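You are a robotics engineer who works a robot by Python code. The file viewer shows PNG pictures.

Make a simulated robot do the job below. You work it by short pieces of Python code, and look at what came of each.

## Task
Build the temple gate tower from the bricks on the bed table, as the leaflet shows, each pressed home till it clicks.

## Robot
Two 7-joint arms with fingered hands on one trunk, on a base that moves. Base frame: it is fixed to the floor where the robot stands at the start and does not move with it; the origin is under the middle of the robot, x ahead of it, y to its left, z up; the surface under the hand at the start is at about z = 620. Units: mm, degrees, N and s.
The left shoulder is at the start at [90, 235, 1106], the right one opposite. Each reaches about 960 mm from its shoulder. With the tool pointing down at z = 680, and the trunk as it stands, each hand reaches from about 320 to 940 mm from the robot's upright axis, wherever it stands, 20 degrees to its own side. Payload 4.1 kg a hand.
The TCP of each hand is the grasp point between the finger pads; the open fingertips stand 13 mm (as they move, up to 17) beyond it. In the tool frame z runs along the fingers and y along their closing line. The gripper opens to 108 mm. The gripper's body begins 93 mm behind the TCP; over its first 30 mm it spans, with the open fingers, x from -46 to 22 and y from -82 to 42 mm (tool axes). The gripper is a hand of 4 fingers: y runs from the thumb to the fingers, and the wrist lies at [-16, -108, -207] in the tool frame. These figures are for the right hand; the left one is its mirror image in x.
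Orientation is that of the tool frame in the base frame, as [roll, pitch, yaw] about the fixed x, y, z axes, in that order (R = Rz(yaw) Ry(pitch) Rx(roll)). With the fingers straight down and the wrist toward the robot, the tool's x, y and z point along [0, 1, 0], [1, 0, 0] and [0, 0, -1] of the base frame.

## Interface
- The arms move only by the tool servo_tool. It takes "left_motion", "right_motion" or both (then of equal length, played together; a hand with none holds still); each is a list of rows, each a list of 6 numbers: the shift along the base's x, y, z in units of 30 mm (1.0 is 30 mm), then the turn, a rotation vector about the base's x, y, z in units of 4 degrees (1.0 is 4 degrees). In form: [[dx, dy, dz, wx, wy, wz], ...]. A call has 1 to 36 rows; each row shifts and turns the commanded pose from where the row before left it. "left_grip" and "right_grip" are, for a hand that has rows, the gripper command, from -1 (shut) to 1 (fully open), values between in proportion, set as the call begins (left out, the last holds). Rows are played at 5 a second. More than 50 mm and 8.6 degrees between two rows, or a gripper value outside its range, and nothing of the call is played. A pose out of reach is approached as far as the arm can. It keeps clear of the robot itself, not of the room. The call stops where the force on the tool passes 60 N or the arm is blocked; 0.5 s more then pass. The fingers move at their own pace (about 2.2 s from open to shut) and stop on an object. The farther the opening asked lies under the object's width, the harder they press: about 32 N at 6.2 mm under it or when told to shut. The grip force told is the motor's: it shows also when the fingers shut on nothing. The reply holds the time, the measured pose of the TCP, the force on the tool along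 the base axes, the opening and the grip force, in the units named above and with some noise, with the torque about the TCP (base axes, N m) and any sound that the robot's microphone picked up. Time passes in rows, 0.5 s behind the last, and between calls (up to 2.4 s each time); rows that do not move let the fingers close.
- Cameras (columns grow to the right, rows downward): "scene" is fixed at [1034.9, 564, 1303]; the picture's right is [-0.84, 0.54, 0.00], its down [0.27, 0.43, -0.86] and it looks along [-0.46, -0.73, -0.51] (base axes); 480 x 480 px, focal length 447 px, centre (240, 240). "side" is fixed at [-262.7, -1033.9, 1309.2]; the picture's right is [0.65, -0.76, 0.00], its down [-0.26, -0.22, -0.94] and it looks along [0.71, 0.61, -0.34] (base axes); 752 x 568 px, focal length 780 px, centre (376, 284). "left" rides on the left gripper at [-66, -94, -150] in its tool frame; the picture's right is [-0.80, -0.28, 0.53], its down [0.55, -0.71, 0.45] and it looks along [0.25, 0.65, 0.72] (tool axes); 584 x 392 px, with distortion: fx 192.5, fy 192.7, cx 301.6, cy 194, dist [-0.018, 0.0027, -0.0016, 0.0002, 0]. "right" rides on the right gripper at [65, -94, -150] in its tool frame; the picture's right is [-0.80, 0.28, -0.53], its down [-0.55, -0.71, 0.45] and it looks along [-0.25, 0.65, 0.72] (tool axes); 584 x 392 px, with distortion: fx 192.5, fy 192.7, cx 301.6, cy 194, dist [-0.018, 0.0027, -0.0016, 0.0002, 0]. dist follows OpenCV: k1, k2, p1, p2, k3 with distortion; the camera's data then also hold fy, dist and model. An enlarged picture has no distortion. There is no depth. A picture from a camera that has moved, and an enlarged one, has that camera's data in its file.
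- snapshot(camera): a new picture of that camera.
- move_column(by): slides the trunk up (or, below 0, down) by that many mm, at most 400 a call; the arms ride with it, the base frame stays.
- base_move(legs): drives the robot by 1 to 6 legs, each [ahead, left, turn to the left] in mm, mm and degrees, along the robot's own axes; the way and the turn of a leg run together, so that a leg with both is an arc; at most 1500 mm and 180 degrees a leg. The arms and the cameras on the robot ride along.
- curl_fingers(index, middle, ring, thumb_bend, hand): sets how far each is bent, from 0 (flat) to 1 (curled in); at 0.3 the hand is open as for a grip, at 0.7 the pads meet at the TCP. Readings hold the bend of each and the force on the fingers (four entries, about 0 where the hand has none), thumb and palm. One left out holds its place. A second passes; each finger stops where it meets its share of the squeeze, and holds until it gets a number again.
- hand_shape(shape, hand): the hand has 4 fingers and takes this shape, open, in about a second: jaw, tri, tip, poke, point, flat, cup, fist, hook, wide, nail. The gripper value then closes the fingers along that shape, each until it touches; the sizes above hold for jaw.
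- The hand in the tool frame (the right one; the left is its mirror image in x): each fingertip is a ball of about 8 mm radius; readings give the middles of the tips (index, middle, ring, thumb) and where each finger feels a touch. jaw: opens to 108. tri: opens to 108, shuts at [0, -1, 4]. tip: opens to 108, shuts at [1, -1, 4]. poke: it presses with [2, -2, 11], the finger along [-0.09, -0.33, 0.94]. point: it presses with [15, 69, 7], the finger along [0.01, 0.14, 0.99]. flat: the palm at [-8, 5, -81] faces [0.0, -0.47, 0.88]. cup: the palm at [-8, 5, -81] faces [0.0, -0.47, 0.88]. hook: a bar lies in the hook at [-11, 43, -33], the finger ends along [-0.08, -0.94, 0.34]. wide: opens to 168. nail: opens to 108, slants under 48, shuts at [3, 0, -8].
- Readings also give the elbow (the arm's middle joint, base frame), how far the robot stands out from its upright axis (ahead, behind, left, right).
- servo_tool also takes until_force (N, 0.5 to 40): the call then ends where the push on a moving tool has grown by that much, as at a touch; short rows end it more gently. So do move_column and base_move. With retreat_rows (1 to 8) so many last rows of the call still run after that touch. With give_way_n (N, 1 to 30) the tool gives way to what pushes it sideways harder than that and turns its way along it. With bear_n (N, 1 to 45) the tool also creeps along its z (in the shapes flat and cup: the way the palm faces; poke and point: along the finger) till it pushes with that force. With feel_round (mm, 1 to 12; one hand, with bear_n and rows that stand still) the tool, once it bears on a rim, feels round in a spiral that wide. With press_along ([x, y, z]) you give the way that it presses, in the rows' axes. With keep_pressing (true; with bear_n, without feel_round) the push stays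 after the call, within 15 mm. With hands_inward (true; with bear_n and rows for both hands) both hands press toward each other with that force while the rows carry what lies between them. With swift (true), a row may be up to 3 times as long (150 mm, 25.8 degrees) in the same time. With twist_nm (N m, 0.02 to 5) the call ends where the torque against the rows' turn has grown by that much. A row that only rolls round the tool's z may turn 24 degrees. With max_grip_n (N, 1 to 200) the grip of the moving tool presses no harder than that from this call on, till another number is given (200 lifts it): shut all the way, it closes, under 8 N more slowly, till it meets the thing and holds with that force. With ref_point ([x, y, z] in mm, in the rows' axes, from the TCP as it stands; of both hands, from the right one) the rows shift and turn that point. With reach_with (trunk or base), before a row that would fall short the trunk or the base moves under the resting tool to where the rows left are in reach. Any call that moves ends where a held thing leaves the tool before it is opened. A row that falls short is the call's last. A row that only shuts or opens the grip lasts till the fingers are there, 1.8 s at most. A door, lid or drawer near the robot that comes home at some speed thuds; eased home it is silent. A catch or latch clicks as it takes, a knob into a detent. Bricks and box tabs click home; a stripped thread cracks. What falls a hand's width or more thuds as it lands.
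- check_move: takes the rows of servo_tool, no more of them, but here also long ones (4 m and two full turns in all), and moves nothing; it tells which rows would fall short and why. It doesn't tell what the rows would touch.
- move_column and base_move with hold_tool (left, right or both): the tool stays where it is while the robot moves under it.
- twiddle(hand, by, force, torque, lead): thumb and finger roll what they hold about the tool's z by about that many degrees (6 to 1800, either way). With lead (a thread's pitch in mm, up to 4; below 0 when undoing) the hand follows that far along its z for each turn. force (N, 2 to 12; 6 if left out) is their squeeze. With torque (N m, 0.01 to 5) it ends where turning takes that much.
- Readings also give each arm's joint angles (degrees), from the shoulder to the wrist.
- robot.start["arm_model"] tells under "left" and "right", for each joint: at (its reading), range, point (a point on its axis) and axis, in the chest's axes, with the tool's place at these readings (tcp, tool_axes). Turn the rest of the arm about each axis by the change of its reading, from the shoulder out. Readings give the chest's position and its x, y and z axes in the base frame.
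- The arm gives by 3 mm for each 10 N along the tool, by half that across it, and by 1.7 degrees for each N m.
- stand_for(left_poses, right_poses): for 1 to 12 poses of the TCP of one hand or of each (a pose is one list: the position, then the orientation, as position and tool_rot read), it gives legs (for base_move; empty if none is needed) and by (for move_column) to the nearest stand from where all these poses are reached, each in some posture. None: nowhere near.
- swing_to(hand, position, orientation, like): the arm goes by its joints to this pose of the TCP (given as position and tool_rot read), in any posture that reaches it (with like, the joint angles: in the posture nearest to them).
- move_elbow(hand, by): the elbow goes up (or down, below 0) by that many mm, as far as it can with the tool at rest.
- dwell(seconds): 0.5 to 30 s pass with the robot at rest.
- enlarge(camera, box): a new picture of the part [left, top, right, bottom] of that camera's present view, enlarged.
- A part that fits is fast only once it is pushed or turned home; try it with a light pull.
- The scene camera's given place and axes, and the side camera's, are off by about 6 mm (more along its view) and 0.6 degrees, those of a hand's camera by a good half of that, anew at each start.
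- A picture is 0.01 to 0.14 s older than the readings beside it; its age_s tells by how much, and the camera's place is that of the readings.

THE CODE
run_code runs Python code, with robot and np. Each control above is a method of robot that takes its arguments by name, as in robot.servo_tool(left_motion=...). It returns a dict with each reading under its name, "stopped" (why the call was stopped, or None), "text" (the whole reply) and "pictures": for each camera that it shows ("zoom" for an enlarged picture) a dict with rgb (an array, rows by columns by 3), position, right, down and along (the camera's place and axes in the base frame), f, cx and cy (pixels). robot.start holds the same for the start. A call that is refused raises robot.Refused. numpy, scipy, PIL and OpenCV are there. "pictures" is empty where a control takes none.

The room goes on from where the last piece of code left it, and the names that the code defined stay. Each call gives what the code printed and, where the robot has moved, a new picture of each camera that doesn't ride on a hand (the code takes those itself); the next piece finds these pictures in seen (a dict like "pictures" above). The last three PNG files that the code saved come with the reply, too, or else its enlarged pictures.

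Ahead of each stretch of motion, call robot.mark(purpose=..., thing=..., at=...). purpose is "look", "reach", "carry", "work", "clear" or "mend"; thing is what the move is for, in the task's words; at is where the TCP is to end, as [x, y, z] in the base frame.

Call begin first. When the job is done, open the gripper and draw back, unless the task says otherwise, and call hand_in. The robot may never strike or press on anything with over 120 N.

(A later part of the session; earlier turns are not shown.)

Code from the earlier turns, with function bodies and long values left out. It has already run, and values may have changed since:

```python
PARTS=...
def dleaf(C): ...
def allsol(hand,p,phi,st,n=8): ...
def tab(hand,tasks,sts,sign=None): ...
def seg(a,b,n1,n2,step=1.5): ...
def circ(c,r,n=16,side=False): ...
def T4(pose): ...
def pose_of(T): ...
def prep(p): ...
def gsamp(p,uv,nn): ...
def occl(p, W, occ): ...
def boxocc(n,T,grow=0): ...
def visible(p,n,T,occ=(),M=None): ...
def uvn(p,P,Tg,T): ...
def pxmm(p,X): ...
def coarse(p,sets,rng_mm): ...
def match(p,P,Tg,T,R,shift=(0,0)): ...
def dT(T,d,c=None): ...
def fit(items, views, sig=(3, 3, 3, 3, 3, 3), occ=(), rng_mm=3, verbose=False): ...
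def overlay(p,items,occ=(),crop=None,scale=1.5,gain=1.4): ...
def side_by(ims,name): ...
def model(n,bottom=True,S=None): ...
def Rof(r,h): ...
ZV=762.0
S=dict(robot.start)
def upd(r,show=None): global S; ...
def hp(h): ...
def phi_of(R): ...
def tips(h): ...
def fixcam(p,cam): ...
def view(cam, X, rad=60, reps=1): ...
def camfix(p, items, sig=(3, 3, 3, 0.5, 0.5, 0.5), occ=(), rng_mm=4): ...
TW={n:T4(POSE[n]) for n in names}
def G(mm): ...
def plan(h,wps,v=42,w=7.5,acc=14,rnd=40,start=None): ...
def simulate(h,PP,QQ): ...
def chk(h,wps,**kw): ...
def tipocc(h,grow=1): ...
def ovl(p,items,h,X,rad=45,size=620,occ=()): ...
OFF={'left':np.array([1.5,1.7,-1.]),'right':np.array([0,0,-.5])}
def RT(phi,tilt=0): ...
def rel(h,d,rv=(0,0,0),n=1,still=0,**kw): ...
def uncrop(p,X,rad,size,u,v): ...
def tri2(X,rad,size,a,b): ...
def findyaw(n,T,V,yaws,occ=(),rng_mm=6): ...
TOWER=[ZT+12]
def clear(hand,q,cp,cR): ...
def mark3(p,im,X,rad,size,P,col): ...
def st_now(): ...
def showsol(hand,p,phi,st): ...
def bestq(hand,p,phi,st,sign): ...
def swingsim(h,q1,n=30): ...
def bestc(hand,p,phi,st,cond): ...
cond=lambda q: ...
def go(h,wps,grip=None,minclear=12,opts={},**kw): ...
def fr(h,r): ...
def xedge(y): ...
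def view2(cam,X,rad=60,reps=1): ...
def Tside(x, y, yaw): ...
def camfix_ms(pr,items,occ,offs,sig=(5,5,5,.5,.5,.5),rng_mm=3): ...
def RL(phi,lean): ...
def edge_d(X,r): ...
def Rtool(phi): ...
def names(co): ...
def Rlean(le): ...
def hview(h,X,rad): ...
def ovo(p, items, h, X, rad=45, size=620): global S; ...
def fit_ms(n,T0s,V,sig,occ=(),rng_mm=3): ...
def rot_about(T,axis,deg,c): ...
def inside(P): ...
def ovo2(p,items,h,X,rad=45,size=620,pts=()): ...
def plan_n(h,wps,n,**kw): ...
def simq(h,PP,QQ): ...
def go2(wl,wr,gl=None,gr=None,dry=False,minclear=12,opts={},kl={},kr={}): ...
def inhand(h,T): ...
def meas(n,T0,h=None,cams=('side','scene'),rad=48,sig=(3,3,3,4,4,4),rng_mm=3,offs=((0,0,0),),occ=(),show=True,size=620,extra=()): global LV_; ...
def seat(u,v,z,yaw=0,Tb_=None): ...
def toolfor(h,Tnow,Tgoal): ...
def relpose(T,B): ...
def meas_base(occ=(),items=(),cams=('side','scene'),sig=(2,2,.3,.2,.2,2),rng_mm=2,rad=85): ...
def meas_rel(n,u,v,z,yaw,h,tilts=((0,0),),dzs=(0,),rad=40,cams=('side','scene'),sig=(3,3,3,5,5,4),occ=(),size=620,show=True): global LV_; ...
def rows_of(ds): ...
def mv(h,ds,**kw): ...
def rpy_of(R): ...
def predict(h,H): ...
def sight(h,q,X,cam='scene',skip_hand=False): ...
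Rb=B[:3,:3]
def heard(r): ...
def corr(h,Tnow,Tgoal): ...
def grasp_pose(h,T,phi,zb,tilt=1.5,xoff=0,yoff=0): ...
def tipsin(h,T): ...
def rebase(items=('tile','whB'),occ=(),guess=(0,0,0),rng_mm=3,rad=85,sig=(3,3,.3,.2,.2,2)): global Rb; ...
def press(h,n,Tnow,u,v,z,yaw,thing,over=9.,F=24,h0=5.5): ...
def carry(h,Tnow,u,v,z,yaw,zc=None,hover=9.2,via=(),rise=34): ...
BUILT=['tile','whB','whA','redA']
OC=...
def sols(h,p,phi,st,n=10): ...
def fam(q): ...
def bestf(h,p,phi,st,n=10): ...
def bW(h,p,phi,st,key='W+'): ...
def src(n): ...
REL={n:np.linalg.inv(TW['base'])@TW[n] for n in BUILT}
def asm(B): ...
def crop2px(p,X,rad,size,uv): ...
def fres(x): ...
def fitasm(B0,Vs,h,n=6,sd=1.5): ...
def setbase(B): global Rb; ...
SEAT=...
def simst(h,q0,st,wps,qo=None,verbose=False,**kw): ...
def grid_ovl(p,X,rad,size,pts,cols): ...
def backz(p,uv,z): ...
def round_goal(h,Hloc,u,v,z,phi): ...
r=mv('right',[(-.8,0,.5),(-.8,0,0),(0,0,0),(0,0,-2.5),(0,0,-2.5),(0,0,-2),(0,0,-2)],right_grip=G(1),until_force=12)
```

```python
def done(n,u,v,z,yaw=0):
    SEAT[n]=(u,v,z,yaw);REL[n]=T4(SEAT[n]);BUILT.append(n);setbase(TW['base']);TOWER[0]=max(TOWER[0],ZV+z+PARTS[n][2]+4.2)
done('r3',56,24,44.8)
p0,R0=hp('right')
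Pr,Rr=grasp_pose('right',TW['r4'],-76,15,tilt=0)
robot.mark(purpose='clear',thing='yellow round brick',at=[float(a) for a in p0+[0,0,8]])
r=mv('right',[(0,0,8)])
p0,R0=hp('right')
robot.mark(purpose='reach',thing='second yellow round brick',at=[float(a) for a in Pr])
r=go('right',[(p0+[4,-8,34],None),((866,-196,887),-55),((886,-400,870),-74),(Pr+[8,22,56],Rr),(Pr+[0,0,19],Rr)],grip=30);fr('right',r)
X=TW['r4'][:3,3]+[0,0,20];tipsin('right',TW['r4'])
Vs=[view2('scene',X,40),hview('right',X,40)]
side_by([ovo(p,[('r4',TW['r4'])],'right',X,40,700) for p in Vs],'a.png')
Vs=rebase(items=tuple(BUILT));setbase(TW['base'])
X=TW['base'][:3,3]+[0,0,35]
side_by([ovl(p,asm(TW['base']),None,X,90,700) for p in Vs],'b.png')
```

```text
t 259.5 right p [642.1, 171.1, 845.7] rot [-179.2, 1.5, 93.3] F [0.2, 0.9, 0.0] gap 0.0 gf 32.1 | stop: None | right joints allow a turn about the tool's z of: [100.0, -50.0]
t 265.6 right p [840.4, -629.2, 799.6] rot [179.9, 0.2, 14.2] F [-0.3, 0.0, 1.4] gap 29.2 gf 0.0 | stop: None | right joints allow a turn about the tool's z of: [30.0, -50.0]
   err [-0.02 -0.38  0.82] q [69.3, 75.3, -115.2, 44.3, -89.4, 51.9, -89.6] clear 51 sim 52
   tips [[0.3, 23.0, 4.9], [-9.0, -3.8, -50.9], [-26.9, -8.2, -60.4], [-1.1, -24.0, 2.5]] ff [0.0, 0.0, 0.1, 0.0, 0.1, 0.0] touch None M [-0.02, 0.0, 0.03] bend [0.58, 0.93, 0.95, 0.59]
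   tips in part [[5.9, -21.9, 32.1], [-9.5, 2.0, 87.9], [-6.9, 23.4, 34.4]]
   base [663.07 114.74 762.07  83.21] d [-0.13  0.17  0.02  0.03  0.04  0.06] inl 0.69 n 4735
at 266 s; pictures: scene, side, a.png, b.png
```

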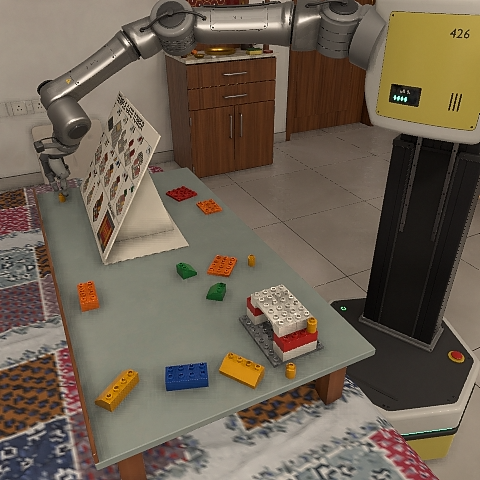

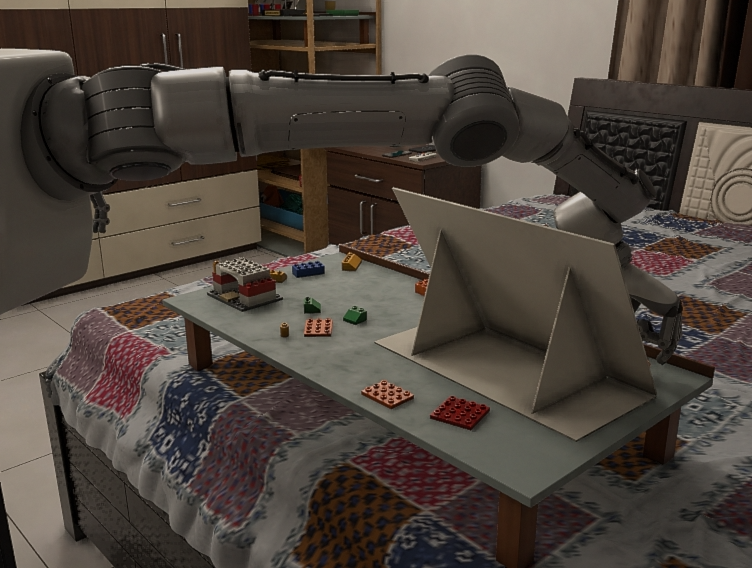

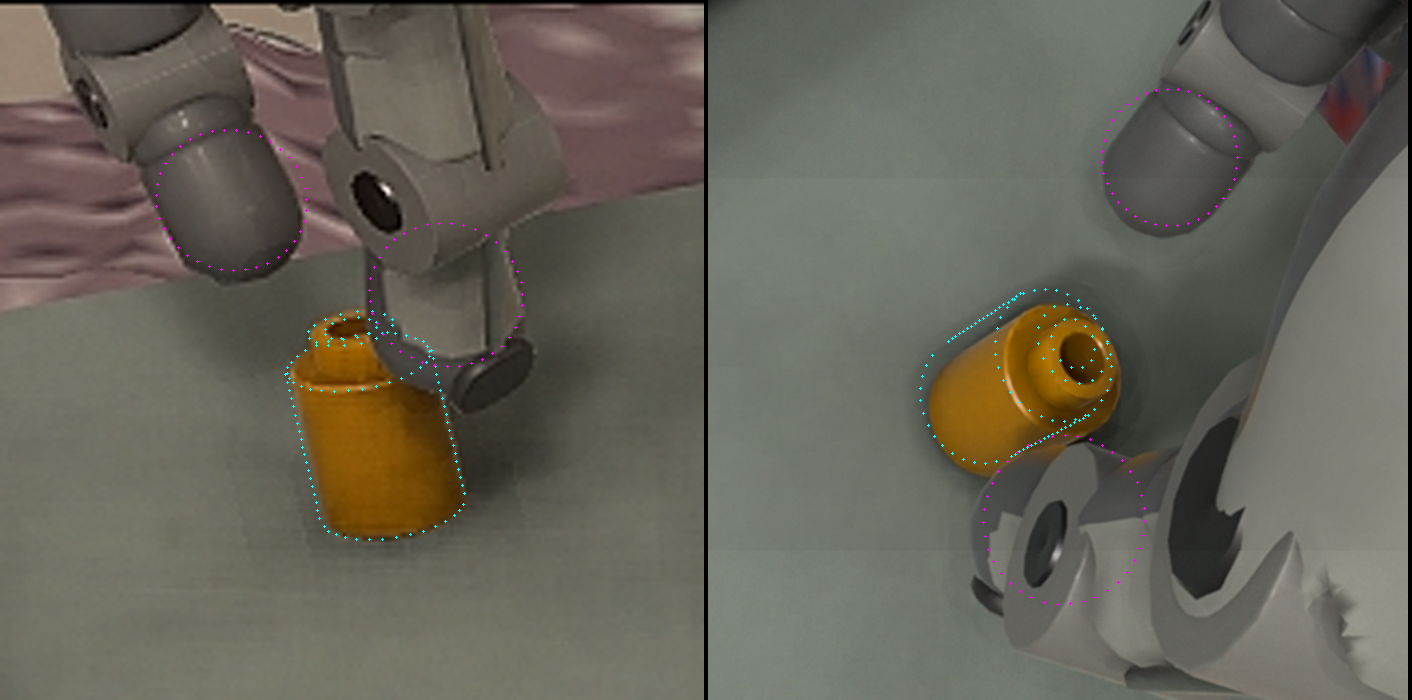

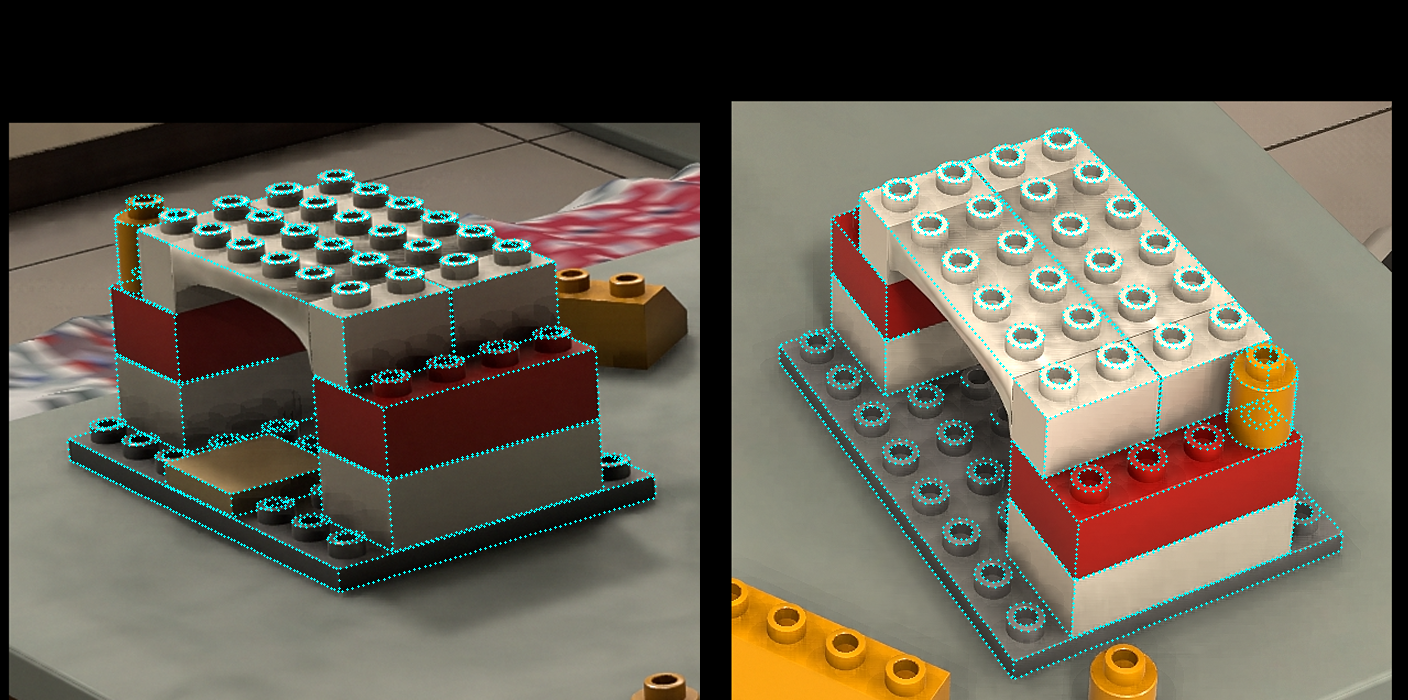

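```python
r=mv('right',[(-.1,-1.7,-6),(0,0,-6),(0,0,-3.5)],until_force=5)
r=mv('right',[(0,0,0)],right_grip=G(8),max_grip_n=7);fr('right',r);tipsin('right',TW['r4'])
X=TW['r4'][:3,3]+[0,0,14]
Vs=[view2('scene',X,36),hview('right',X,36)]
side_by([ovo(p,[('r4',TW['r4'])],'right',X,36,700) for p in Vs],'a.png')
```

```text
t 266.8 right p [839.9, -631.5, 783.8] rot [-180.0, 0.2, 14.2] F [0.5, -0.1, -0.1] gap 29.2 gf 0.2 | stop: None | right joints allow a turn about the tool's z of: [30.0, -40.0]
t 268.1 right p [839.9, -631.5, 783.9] rot [179.9, 0.2, 14.2] F [0.2, 0.0, -0.2] gap 14.5 gf 7.1 | stop: None | right joints allow a turn about the tool's z of: [30.0, -40.0]
   tips [[2.1, 11.8, 4.7], [-8.3, -3.2, -56.1], [-26.3, -8.0, -63.9], [0.0, -15.4, 2.8]] ff [6.3, 0.1, 0.1, 0.1, 6.3, 0.0] touch [[1.2, 7.7, 4.7], None, None, [-0.2, -7.5, 2.7]] M [0.0, 0.0, 0.05] bend [0.66, 0.96, 0.98, 0.64]
   tips in part [[4.4, -12.9, 16.6], [-9.1, -0.7, 77.4], [-4.3, 13.0, 18.5]]
at 268 s; pictures: scene, side, a.png
```

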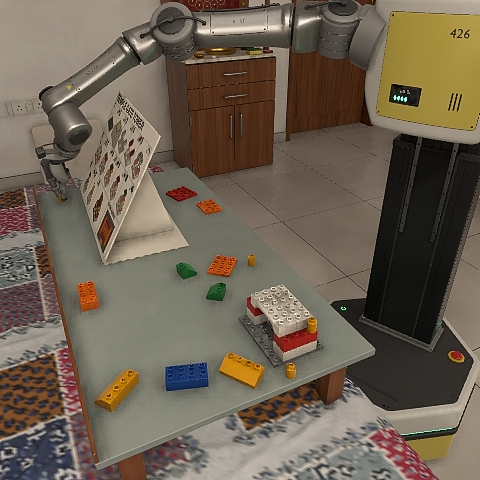

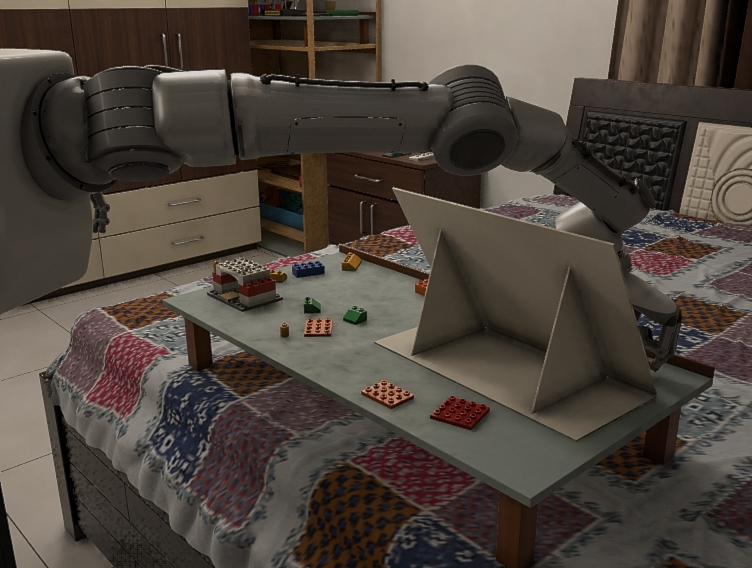

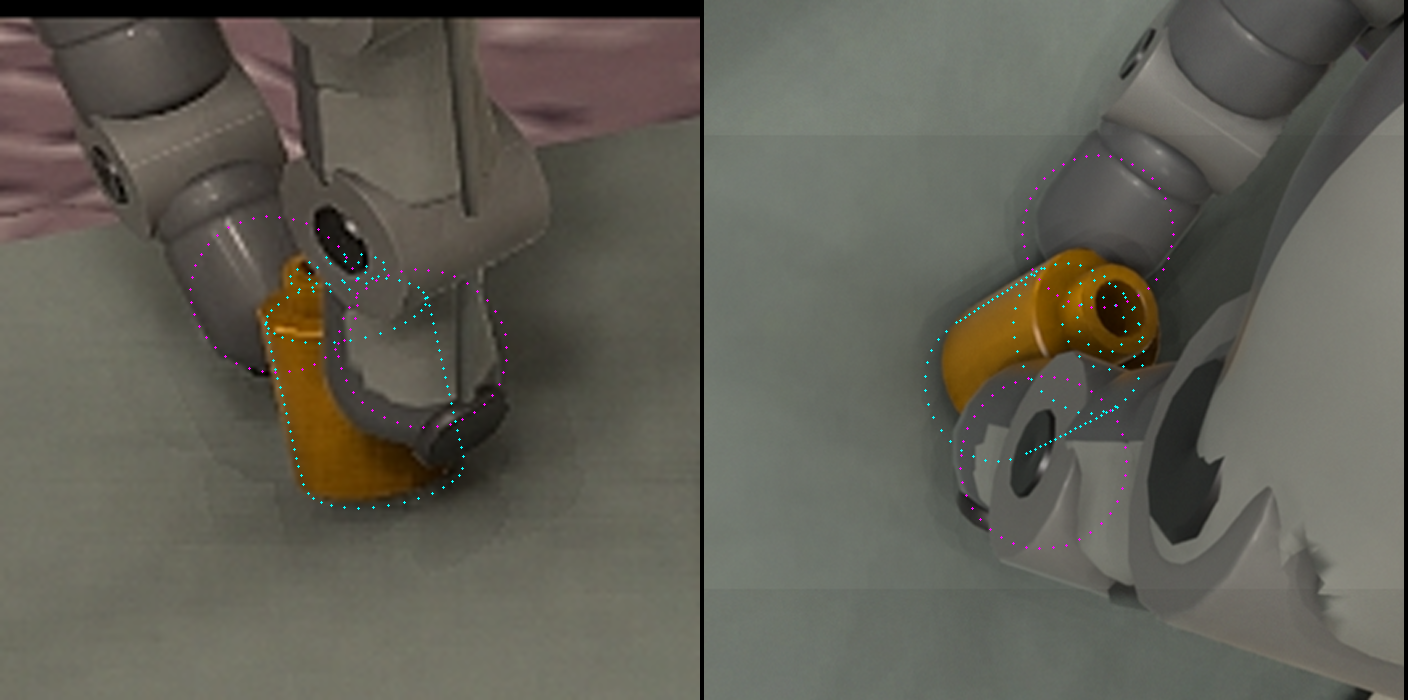

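```python
Hloc=np.array([.7,0.,20.3]);p0,R0=hp('right')
Pg,Rg=round_goal('right',Hloc,-61.5,25,44.8+10,-17)
wps=[(p0+[2,4,40],None),((886,-400,870),None),((866,-196,887),-56),(np.r_[Pg[:2]+[14,-18],880],Rg),(np.r_[Pg[:2],Pg[2]+22],Rg),(Pg,Rg)]
robot.mark(purpose='carry',thing='second yellow round brick',at=[float(a) for a in Pg])
r=go('right',wps,acc=11);fr('right',r)
U=meas_rel('r4',-61.5,25,44.8+10,0,'right',rad=34,occ=OC(),dzs=(0,-3,3),sig=(3,3,3,8,8,.05))
```

```text
t 274.1 right p [630.0, 54.6, 837.5] rot [179.9, -0.2, 72.6] F [0.3, 0.0, 0.3] gap 11.9 gf 7.1 | stop: None | right joints allow a turn about the tool's z of: [270.0, -180.0]
   err [-0.83  0.06  0.25] q [100.7, 29.2, -112.7, 97.1, -112.7, 73.6, -46.5] clear 143 sim 39
   tips [[1.3, 13.0, 5.0], [-9.7, -2.1, -63.1], [-26.6, -4.7, -70.5], [0.3, -13.8, 2.9]] ff [5.6, 0.1, 0.1, 0.0, 5.6, 0.0] touch [[1.1, 7.4, 3.1], None, None, [0.6, -7.4, 2.8]] M [0.01, 0.0, 0.02] bend [0.65, 1.0, 1.0, 0.65]
   r4 off seat (u,v,z,rx,ry,rz) [ 0.23 -2.2  -0.57  1.78 -0.51 -0.01] inl 0.67 n 125
at 274 s; pictures: scene, side, a.png
```

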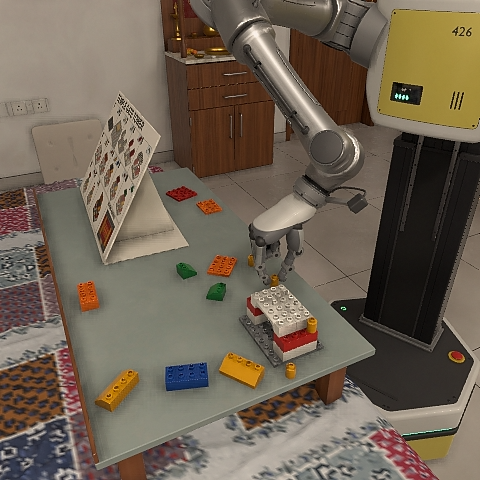

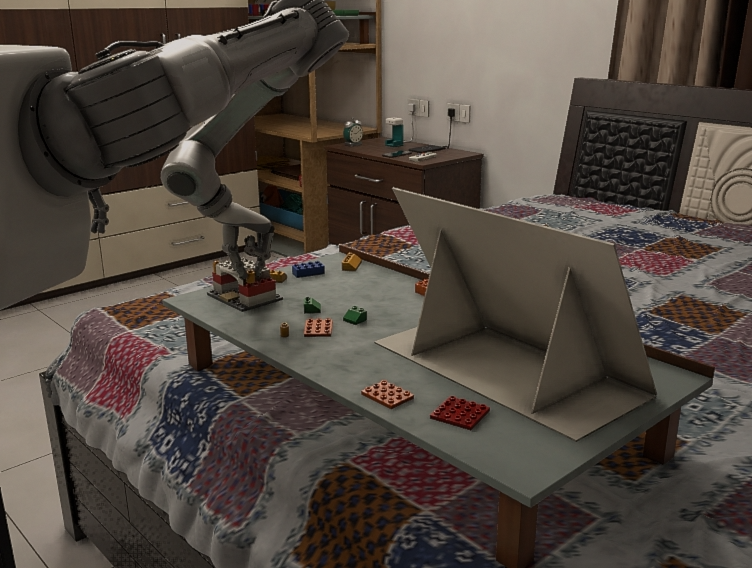

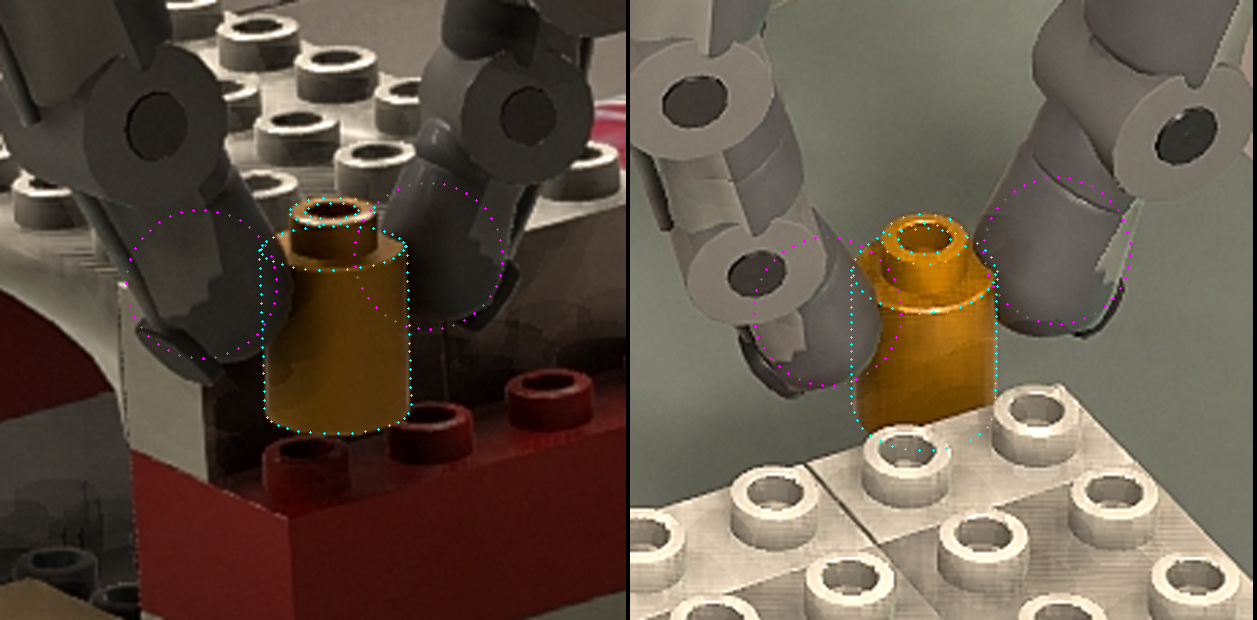

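```python
U2=rot_about(U,Rb[:,0],-.9,U[:3,3]+[0,0,14])
r=press('right','r4',U2,-56.1,24,44.8,0,'second yellow round brick',over=5,F=10,h0=6.5)
U=meas_rel('r4',-56,24,44.8,0,'right',rad=34,occ=OC(),dzs=(0,2,3.5),sig=(3,3,3,8,8,.05))
```

```text
t 275.7 right p [629.7, 60.2, 827.9] rot [178.8, 0.1, 72.5] F [-0.3, -0.5, 6.8] gap 12.5 gf 6.9 | stop: None | right joints allow a turn about the tool's z of: [260.0, -180.0] heard: click
   tips [[0.8, 13.2, 3.7], [-9.7, -2.1, -63.1], [-26.6, -4.7, -70.5], [0.3, -13.8, 2.9]] ff [6.2, 0.0, 0.0, 0.0, 7.4, 0.0] touch [[0.7, 7.7, 4.1], None, None, [0.1, -8.0, 2.8]] M [0.01, -0.05, -0.04] bend [0.65, 1.0, 1.0, 0.65]
   ['heard: click']
   r4 off seat (u,v,z,rx,ry,rz) [-0.1  -0.03  0.08  0.5   0.56  0.  ] inl 0.75 n 100
at 276 s; pictures: scene, side, a.png
```

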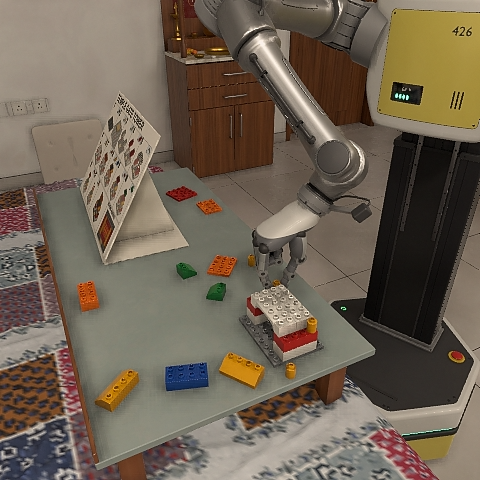

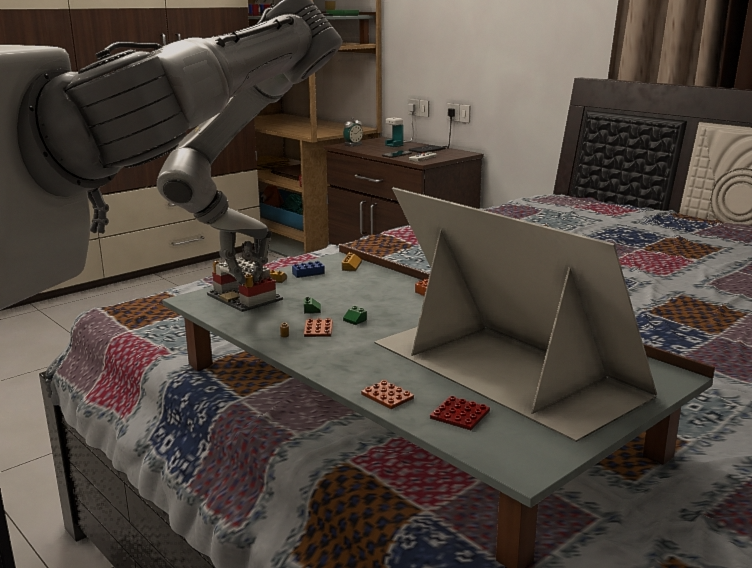

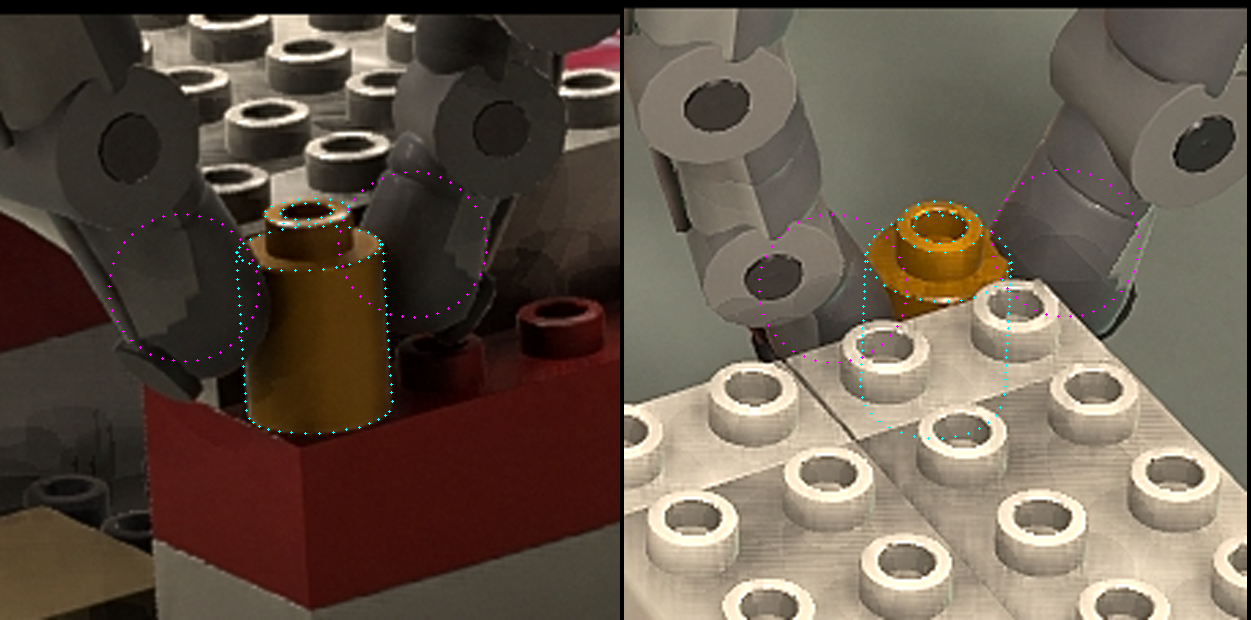

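```python
done('r4',-56,24,44.8)
p0,R0=hp('right')
robot.mark(purpose='clear',thing='second yellow round brick',at=[float(a) for a in p0+[0,-22,44]])
r=mv('right',[(0,0,3)])
r=mv('right',[(0,0,0),(0,0,3),(0,-1,14),(0,-8,16),(0,-13,8)],right_grip=G(26),max_grip_n=200)
r=upd(robot.hand_shape(shape='nail',hand='right'),'right');fr('right',r)
To=TW['orA'];Ph=To[:3,3]+[0,0,36]-OFF['right']
chk('right',[(Ph+[0,20,45],-48.1),(Ph,-48.1)])
robot.mark(purpose='reach',thing='orange plate',at=[float(a) for a in To[:3,3]+[0,0,8]])
p0,R0=hp('right')
r=go('right',[(Ph+[0,20,50],-45),(Ph,-48.1)],grip=66);fr('right',r)
U=meas('orA',To,'right',rad=60,sig=(2,2,.1,.1,.1,2),size=750)
```

```text
t 276.3 right p [629.9, 60.5, 828.4] rot [178.9, 0.1, 72.5] F [-0.8, -1.1, 1.2] gap 12.4 gf 6.6 | stop: None | right joints allow a turn about the tool's z of: [260.0, -180.0]
t 278.6 right p [628.7, 37.2, 868.1] rot [178.9, 0.0, 72.5] F [0.4, 0.5, 0.3] gap 26.6 gf 0.0 | stop: None | right joints allow a turn about the tool's z of: [270.0, -170.0]
t 279.5 right p [629.1, 37.5, 868.2] rot [178.9, 0.1, 72.5] F [0.1, 0.2, 0.2] gap 101.7 gf 0.1 | stop: None | 
   tips [[-0.1, 60.9, 2.5], [-10.1, -4.0, -51.4], [-26.7, -8.5, -60.5], [-6.7, -60.8, 2.3]] ff [0.1, 0.1, 0.0, 0.1, 0.1, 0.0] touch None M [0.0, -0.06, 0.0] bend [0.3, 0.93, 0.95, 0.31]
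8 rows {'clear': 120, 'margin': 29, 'ok': True, 'other': 172, 'q': array([  94.,   43., -118.,  103., -110.,   78.,  -28.])}
every row is in reach
right fingertips at the last pose, as now bent (base frame): [[680.0, -159.0, 795.0], [629.0, -118.0, 849.0], [614.0, -126.0, 858.0], [593.0, -73.0, 796.0]]
t 281.3 right p [640.5, -113.5, 797.6] rot [179.8, 0.1, 42.1] F [-0.2, 0.0, -0.7] gap 65.8 gf 0.1 | stop: None | right joints allow a turn about the tool's z of: [360.0, -170.0]
   err [-0.99 -1.22  1.02] q [94.3, 42.7, -118.8, 103.4, -109.9, 78.1, -26.8] clear 123 sim 120
   tips [[-0.1, 41.6, 1.7], [-10.1, -4.0, -51.4], [-27.0, -6.7, -60.9], [-3.9, -41.4, 0.1]] ff [0.1, 0.1, 0.0, 0.1, 0.0, 0.0] touch None M [0.02, 0.0, 0.02] bend [0.47, 0.93, 0.95, 0.43]
   orA at [ 641.16 -113.39  762.03] rpy [ 0.  -0.  41.9] inl 0.82 n 1056
   tips in part [[1.6, -41.3, 33.4], [-8.5, 4.4, 86.4], [-2.6, 41.6, 34.7]]
at 281 s; pictures: scene, side, a.png
```

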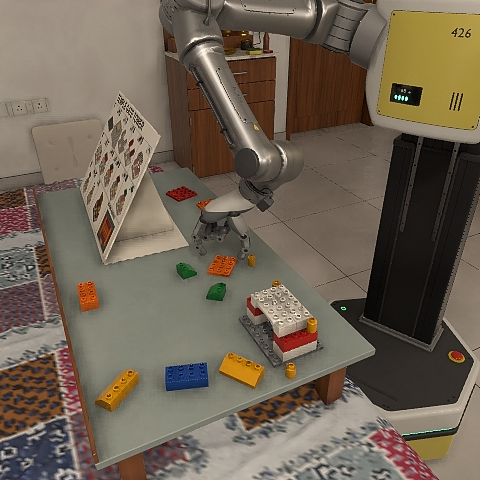

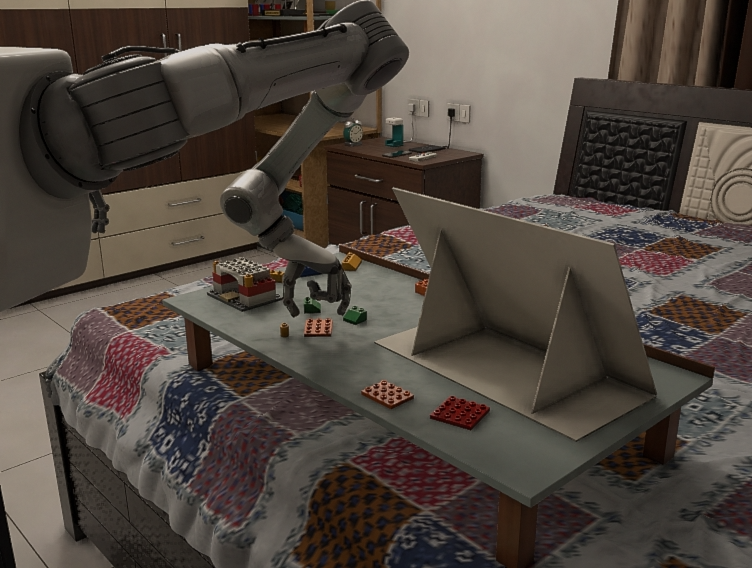

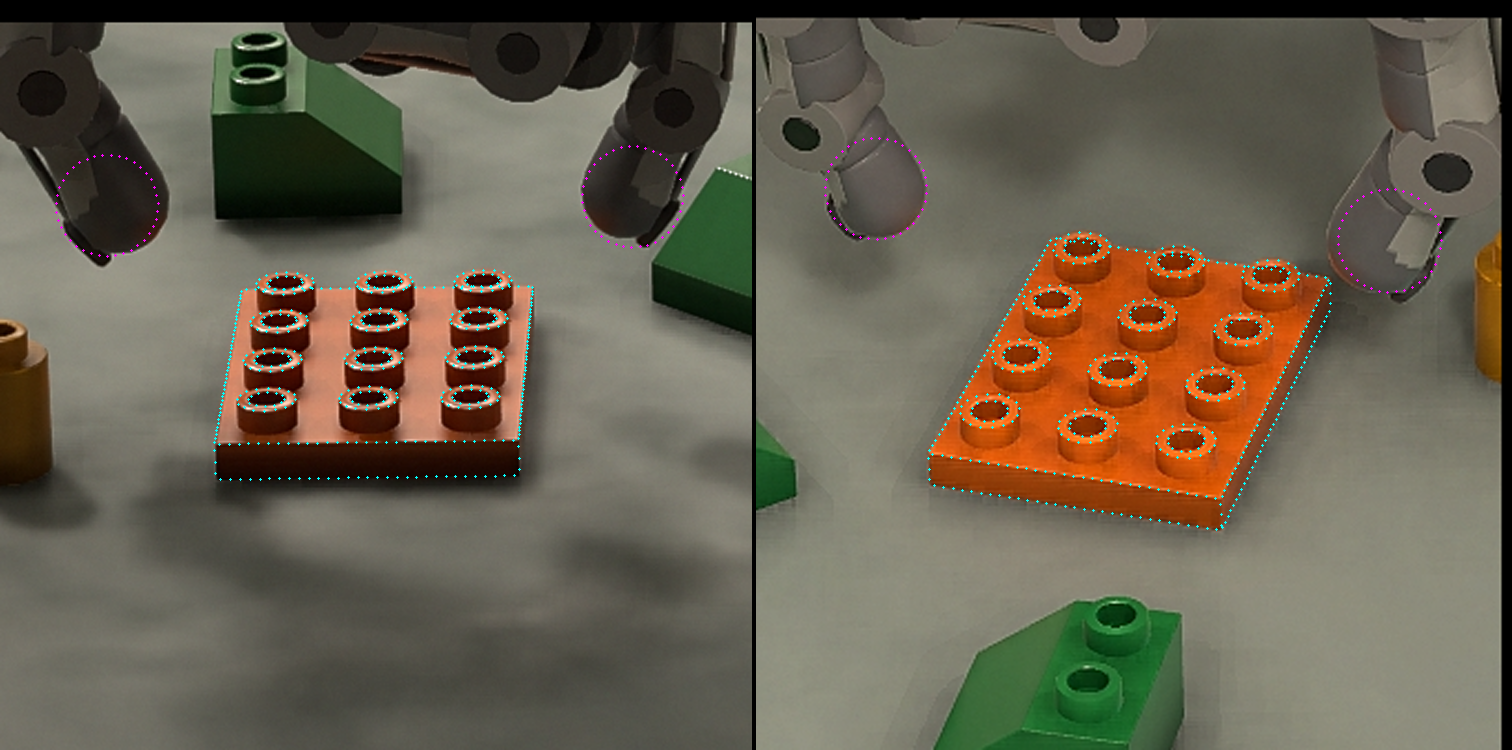

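```python
TW['orA']=U;To=U
r=mv('right',[(0.4,0,-6),(0,0,-7),(0,0,-5)],right_grip=G(50));fr('right',r)
U=meas('orA',To,'right',rad=46,sig=(2,2,.1,.1,.1,2),size=750)
```

```text
t 282.4 right p [640.6, -114.0, 780.4] rot [179.8, 0.1, 42.1] F [-0.8, -0.6, 0.2] gap 45.4 gf 0.0 | stop: None | right joints allow a turn about the tool's z of: [360.0, -170.0]
   tips [[1.0, 28.6, -6.9], [-9.8, -3.9, -52.2], [-26.9, -7.8, -60.9], [-2.4, -30.7, -6.2]] ff [0.0, 0.0, 0.0, 0.0, 0.0, 0.0] touch None M [-0.01, 0.02, 0.0] bend [0.61, 0.94, 0.96, 0.31]
   orA at [ 641.17 -113.37  762.04] rpy [ 0.  -0.  41.9] inl 0.78 n 985
   tips in part [[2.3, -28.8, 24.8], [-8.5, 3.9, 70.0], [-1.3, 30.5, 23.9]]
at 282 s; pictures: scene, side, a.png
```

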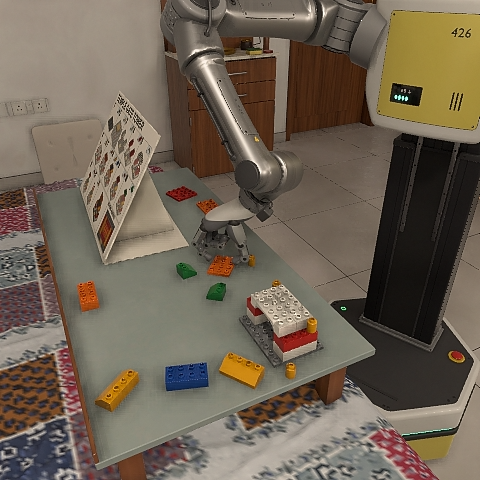

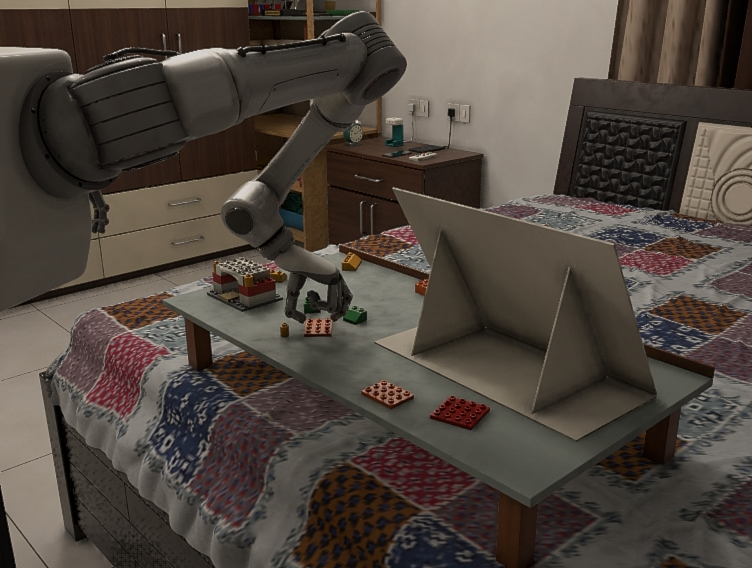

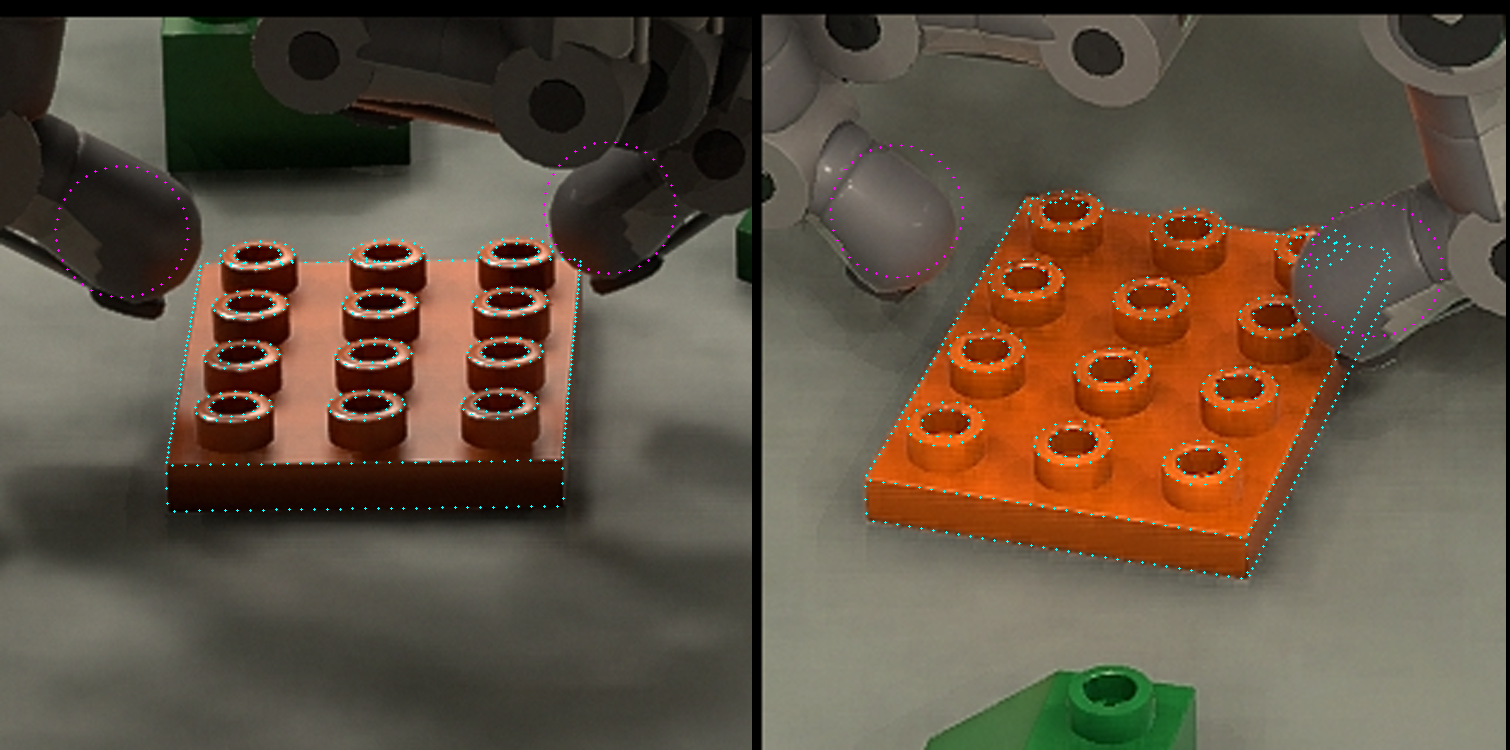

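```python
ex=To[:3,0]
r=mv('right',[(-1.2*ex[0],-1.2*ex[1],-1,0,0,-2.4),(0,0,-2.5),(0,0,-2.5)],right_grip=G(43));fr('right',r)
U=meas('orA',To,'right',rad=40,sig=(2,2,.1,.1,.1,2),size=750)
```

```text
t 283.5 right p [638.2, -115.0, 774.9] rot [-179.7, 0.3, 39.5] F [0.0, 0.3, -0.2] gap 42.1 gf 0.2 | stop: None | right joints allow a turn about the tool's z of: [360.0, -180.0]
   tips [[0.1, 29.4, -6.9], [-10.2, -4.1, -51.0], [-27.4, -8.1, -58.8], [-1.4, -29.7, -9.4]] ff [0.0, 0.0, 0.0, 0.0, 0.0, 0.1] touch None M [-0.03, -0.01, 0.0] bend [0.61, 0.93, 0.95, 0.29]
   orA at [ 641.16 -113.37  762.03] rpy [ 0.   0.  41.8] inl 0.79 n 961
   tips in part [[-2.3, -28.7, 19.0], [-11.0, 4.9, 63.3], [-1.4, 30.4, 21.8]]
at 283 s; pictures: scene, side, a.png
```

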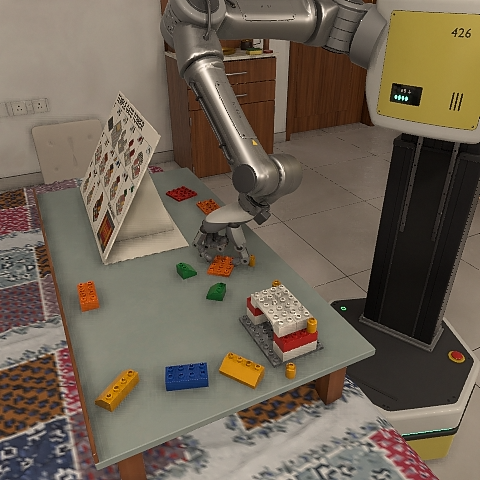

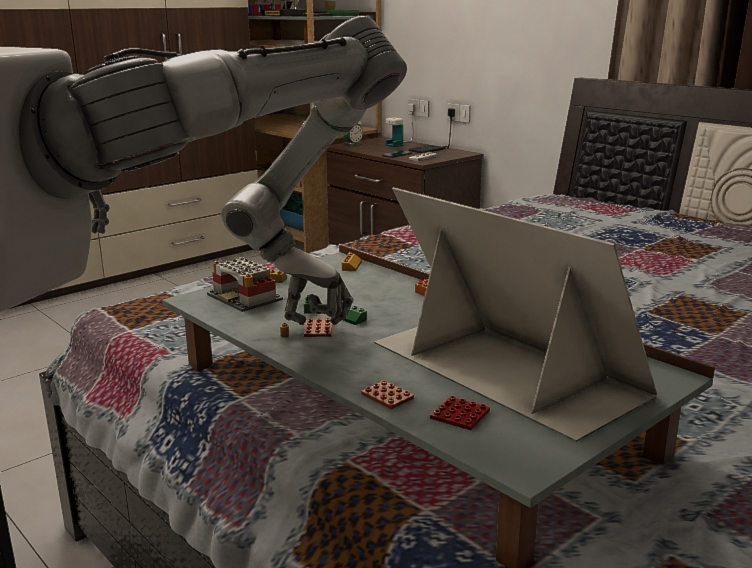

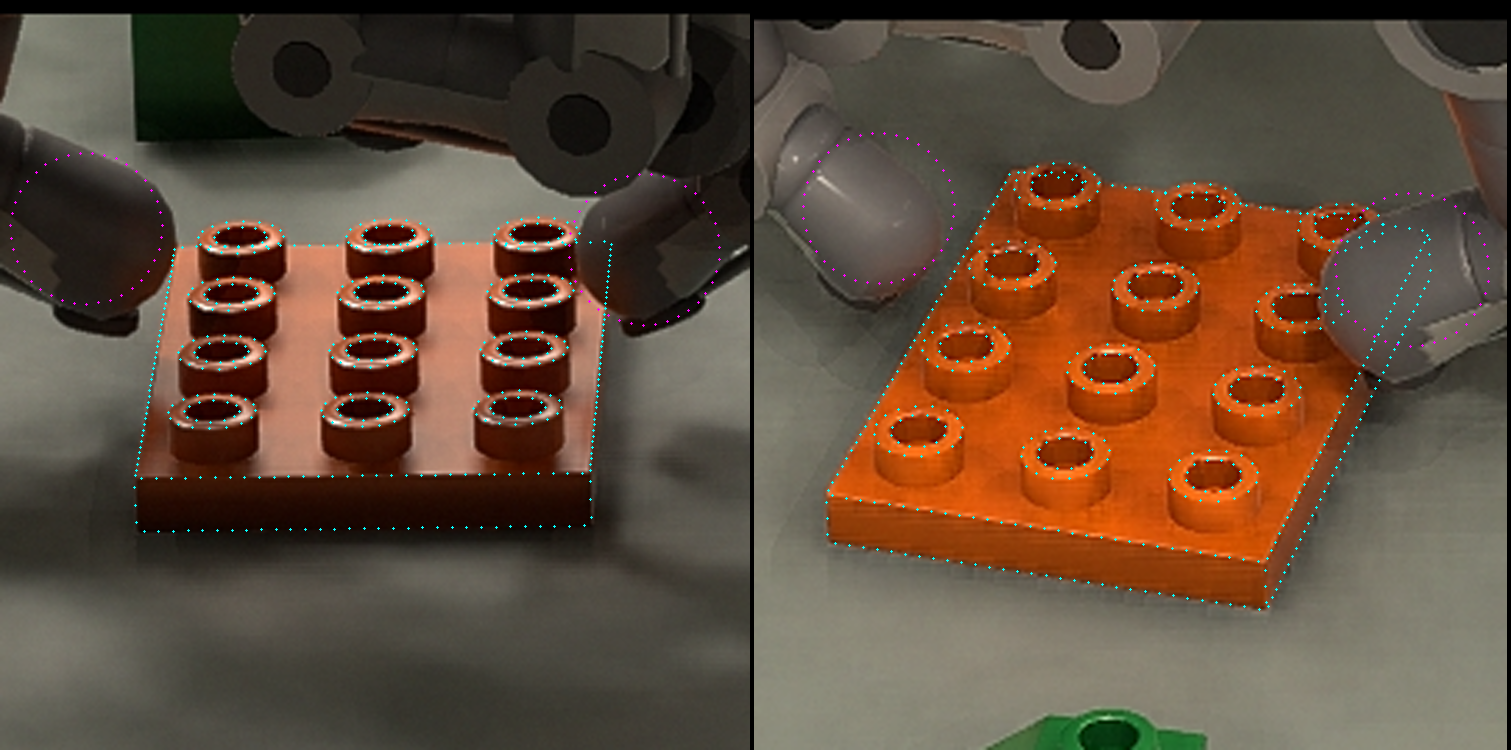

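```python
r=mv('right',[(0,0,0),(0,0,-1.5),(0,0,-1.5),(0,0,-1.)],right_grip=G(35),until_force=3);fr('right',r)
U=meas('orA',To,'right',rad=40,sig=(2,2,.1,.1,.1,2),size=750)
```

```text
t 284.9 right p [640.8, -114.9, 770.7] rot [-179.8, 0.3, 39.5] F [0.1, -0.4, 1.8] gap 34.8 gf 0.0 | stop: None | right joints allow a turn about the tool's z of: [360.0, -180.0]
   tips [[1.6, 25.2, -7.6], [-10.2, -4.1, -51.0], [-27.6, -7.9, -60.1], [-1.6, -25.4, -9.0]] ff [1.8, 0.0, 0.0, 0.0, 0.0, 0.0] touch [[4.6, 21.9, 1.1], None, None, None] M [-0.04, -0.02, -0.03] bend [0.65, 0.93, 0.95, 0.3]
   orA at [ 641.29 -113.44  762.03] rpy [-0.  -0.  41.8] inl 0.79 n 843
   tips in part [[1.3, -26.1, 15.6], [-9.0, 3.5, 59.1], [0.2, 24.6, 17.2]]
at 285 s; pictures: scene, side, a.png
```

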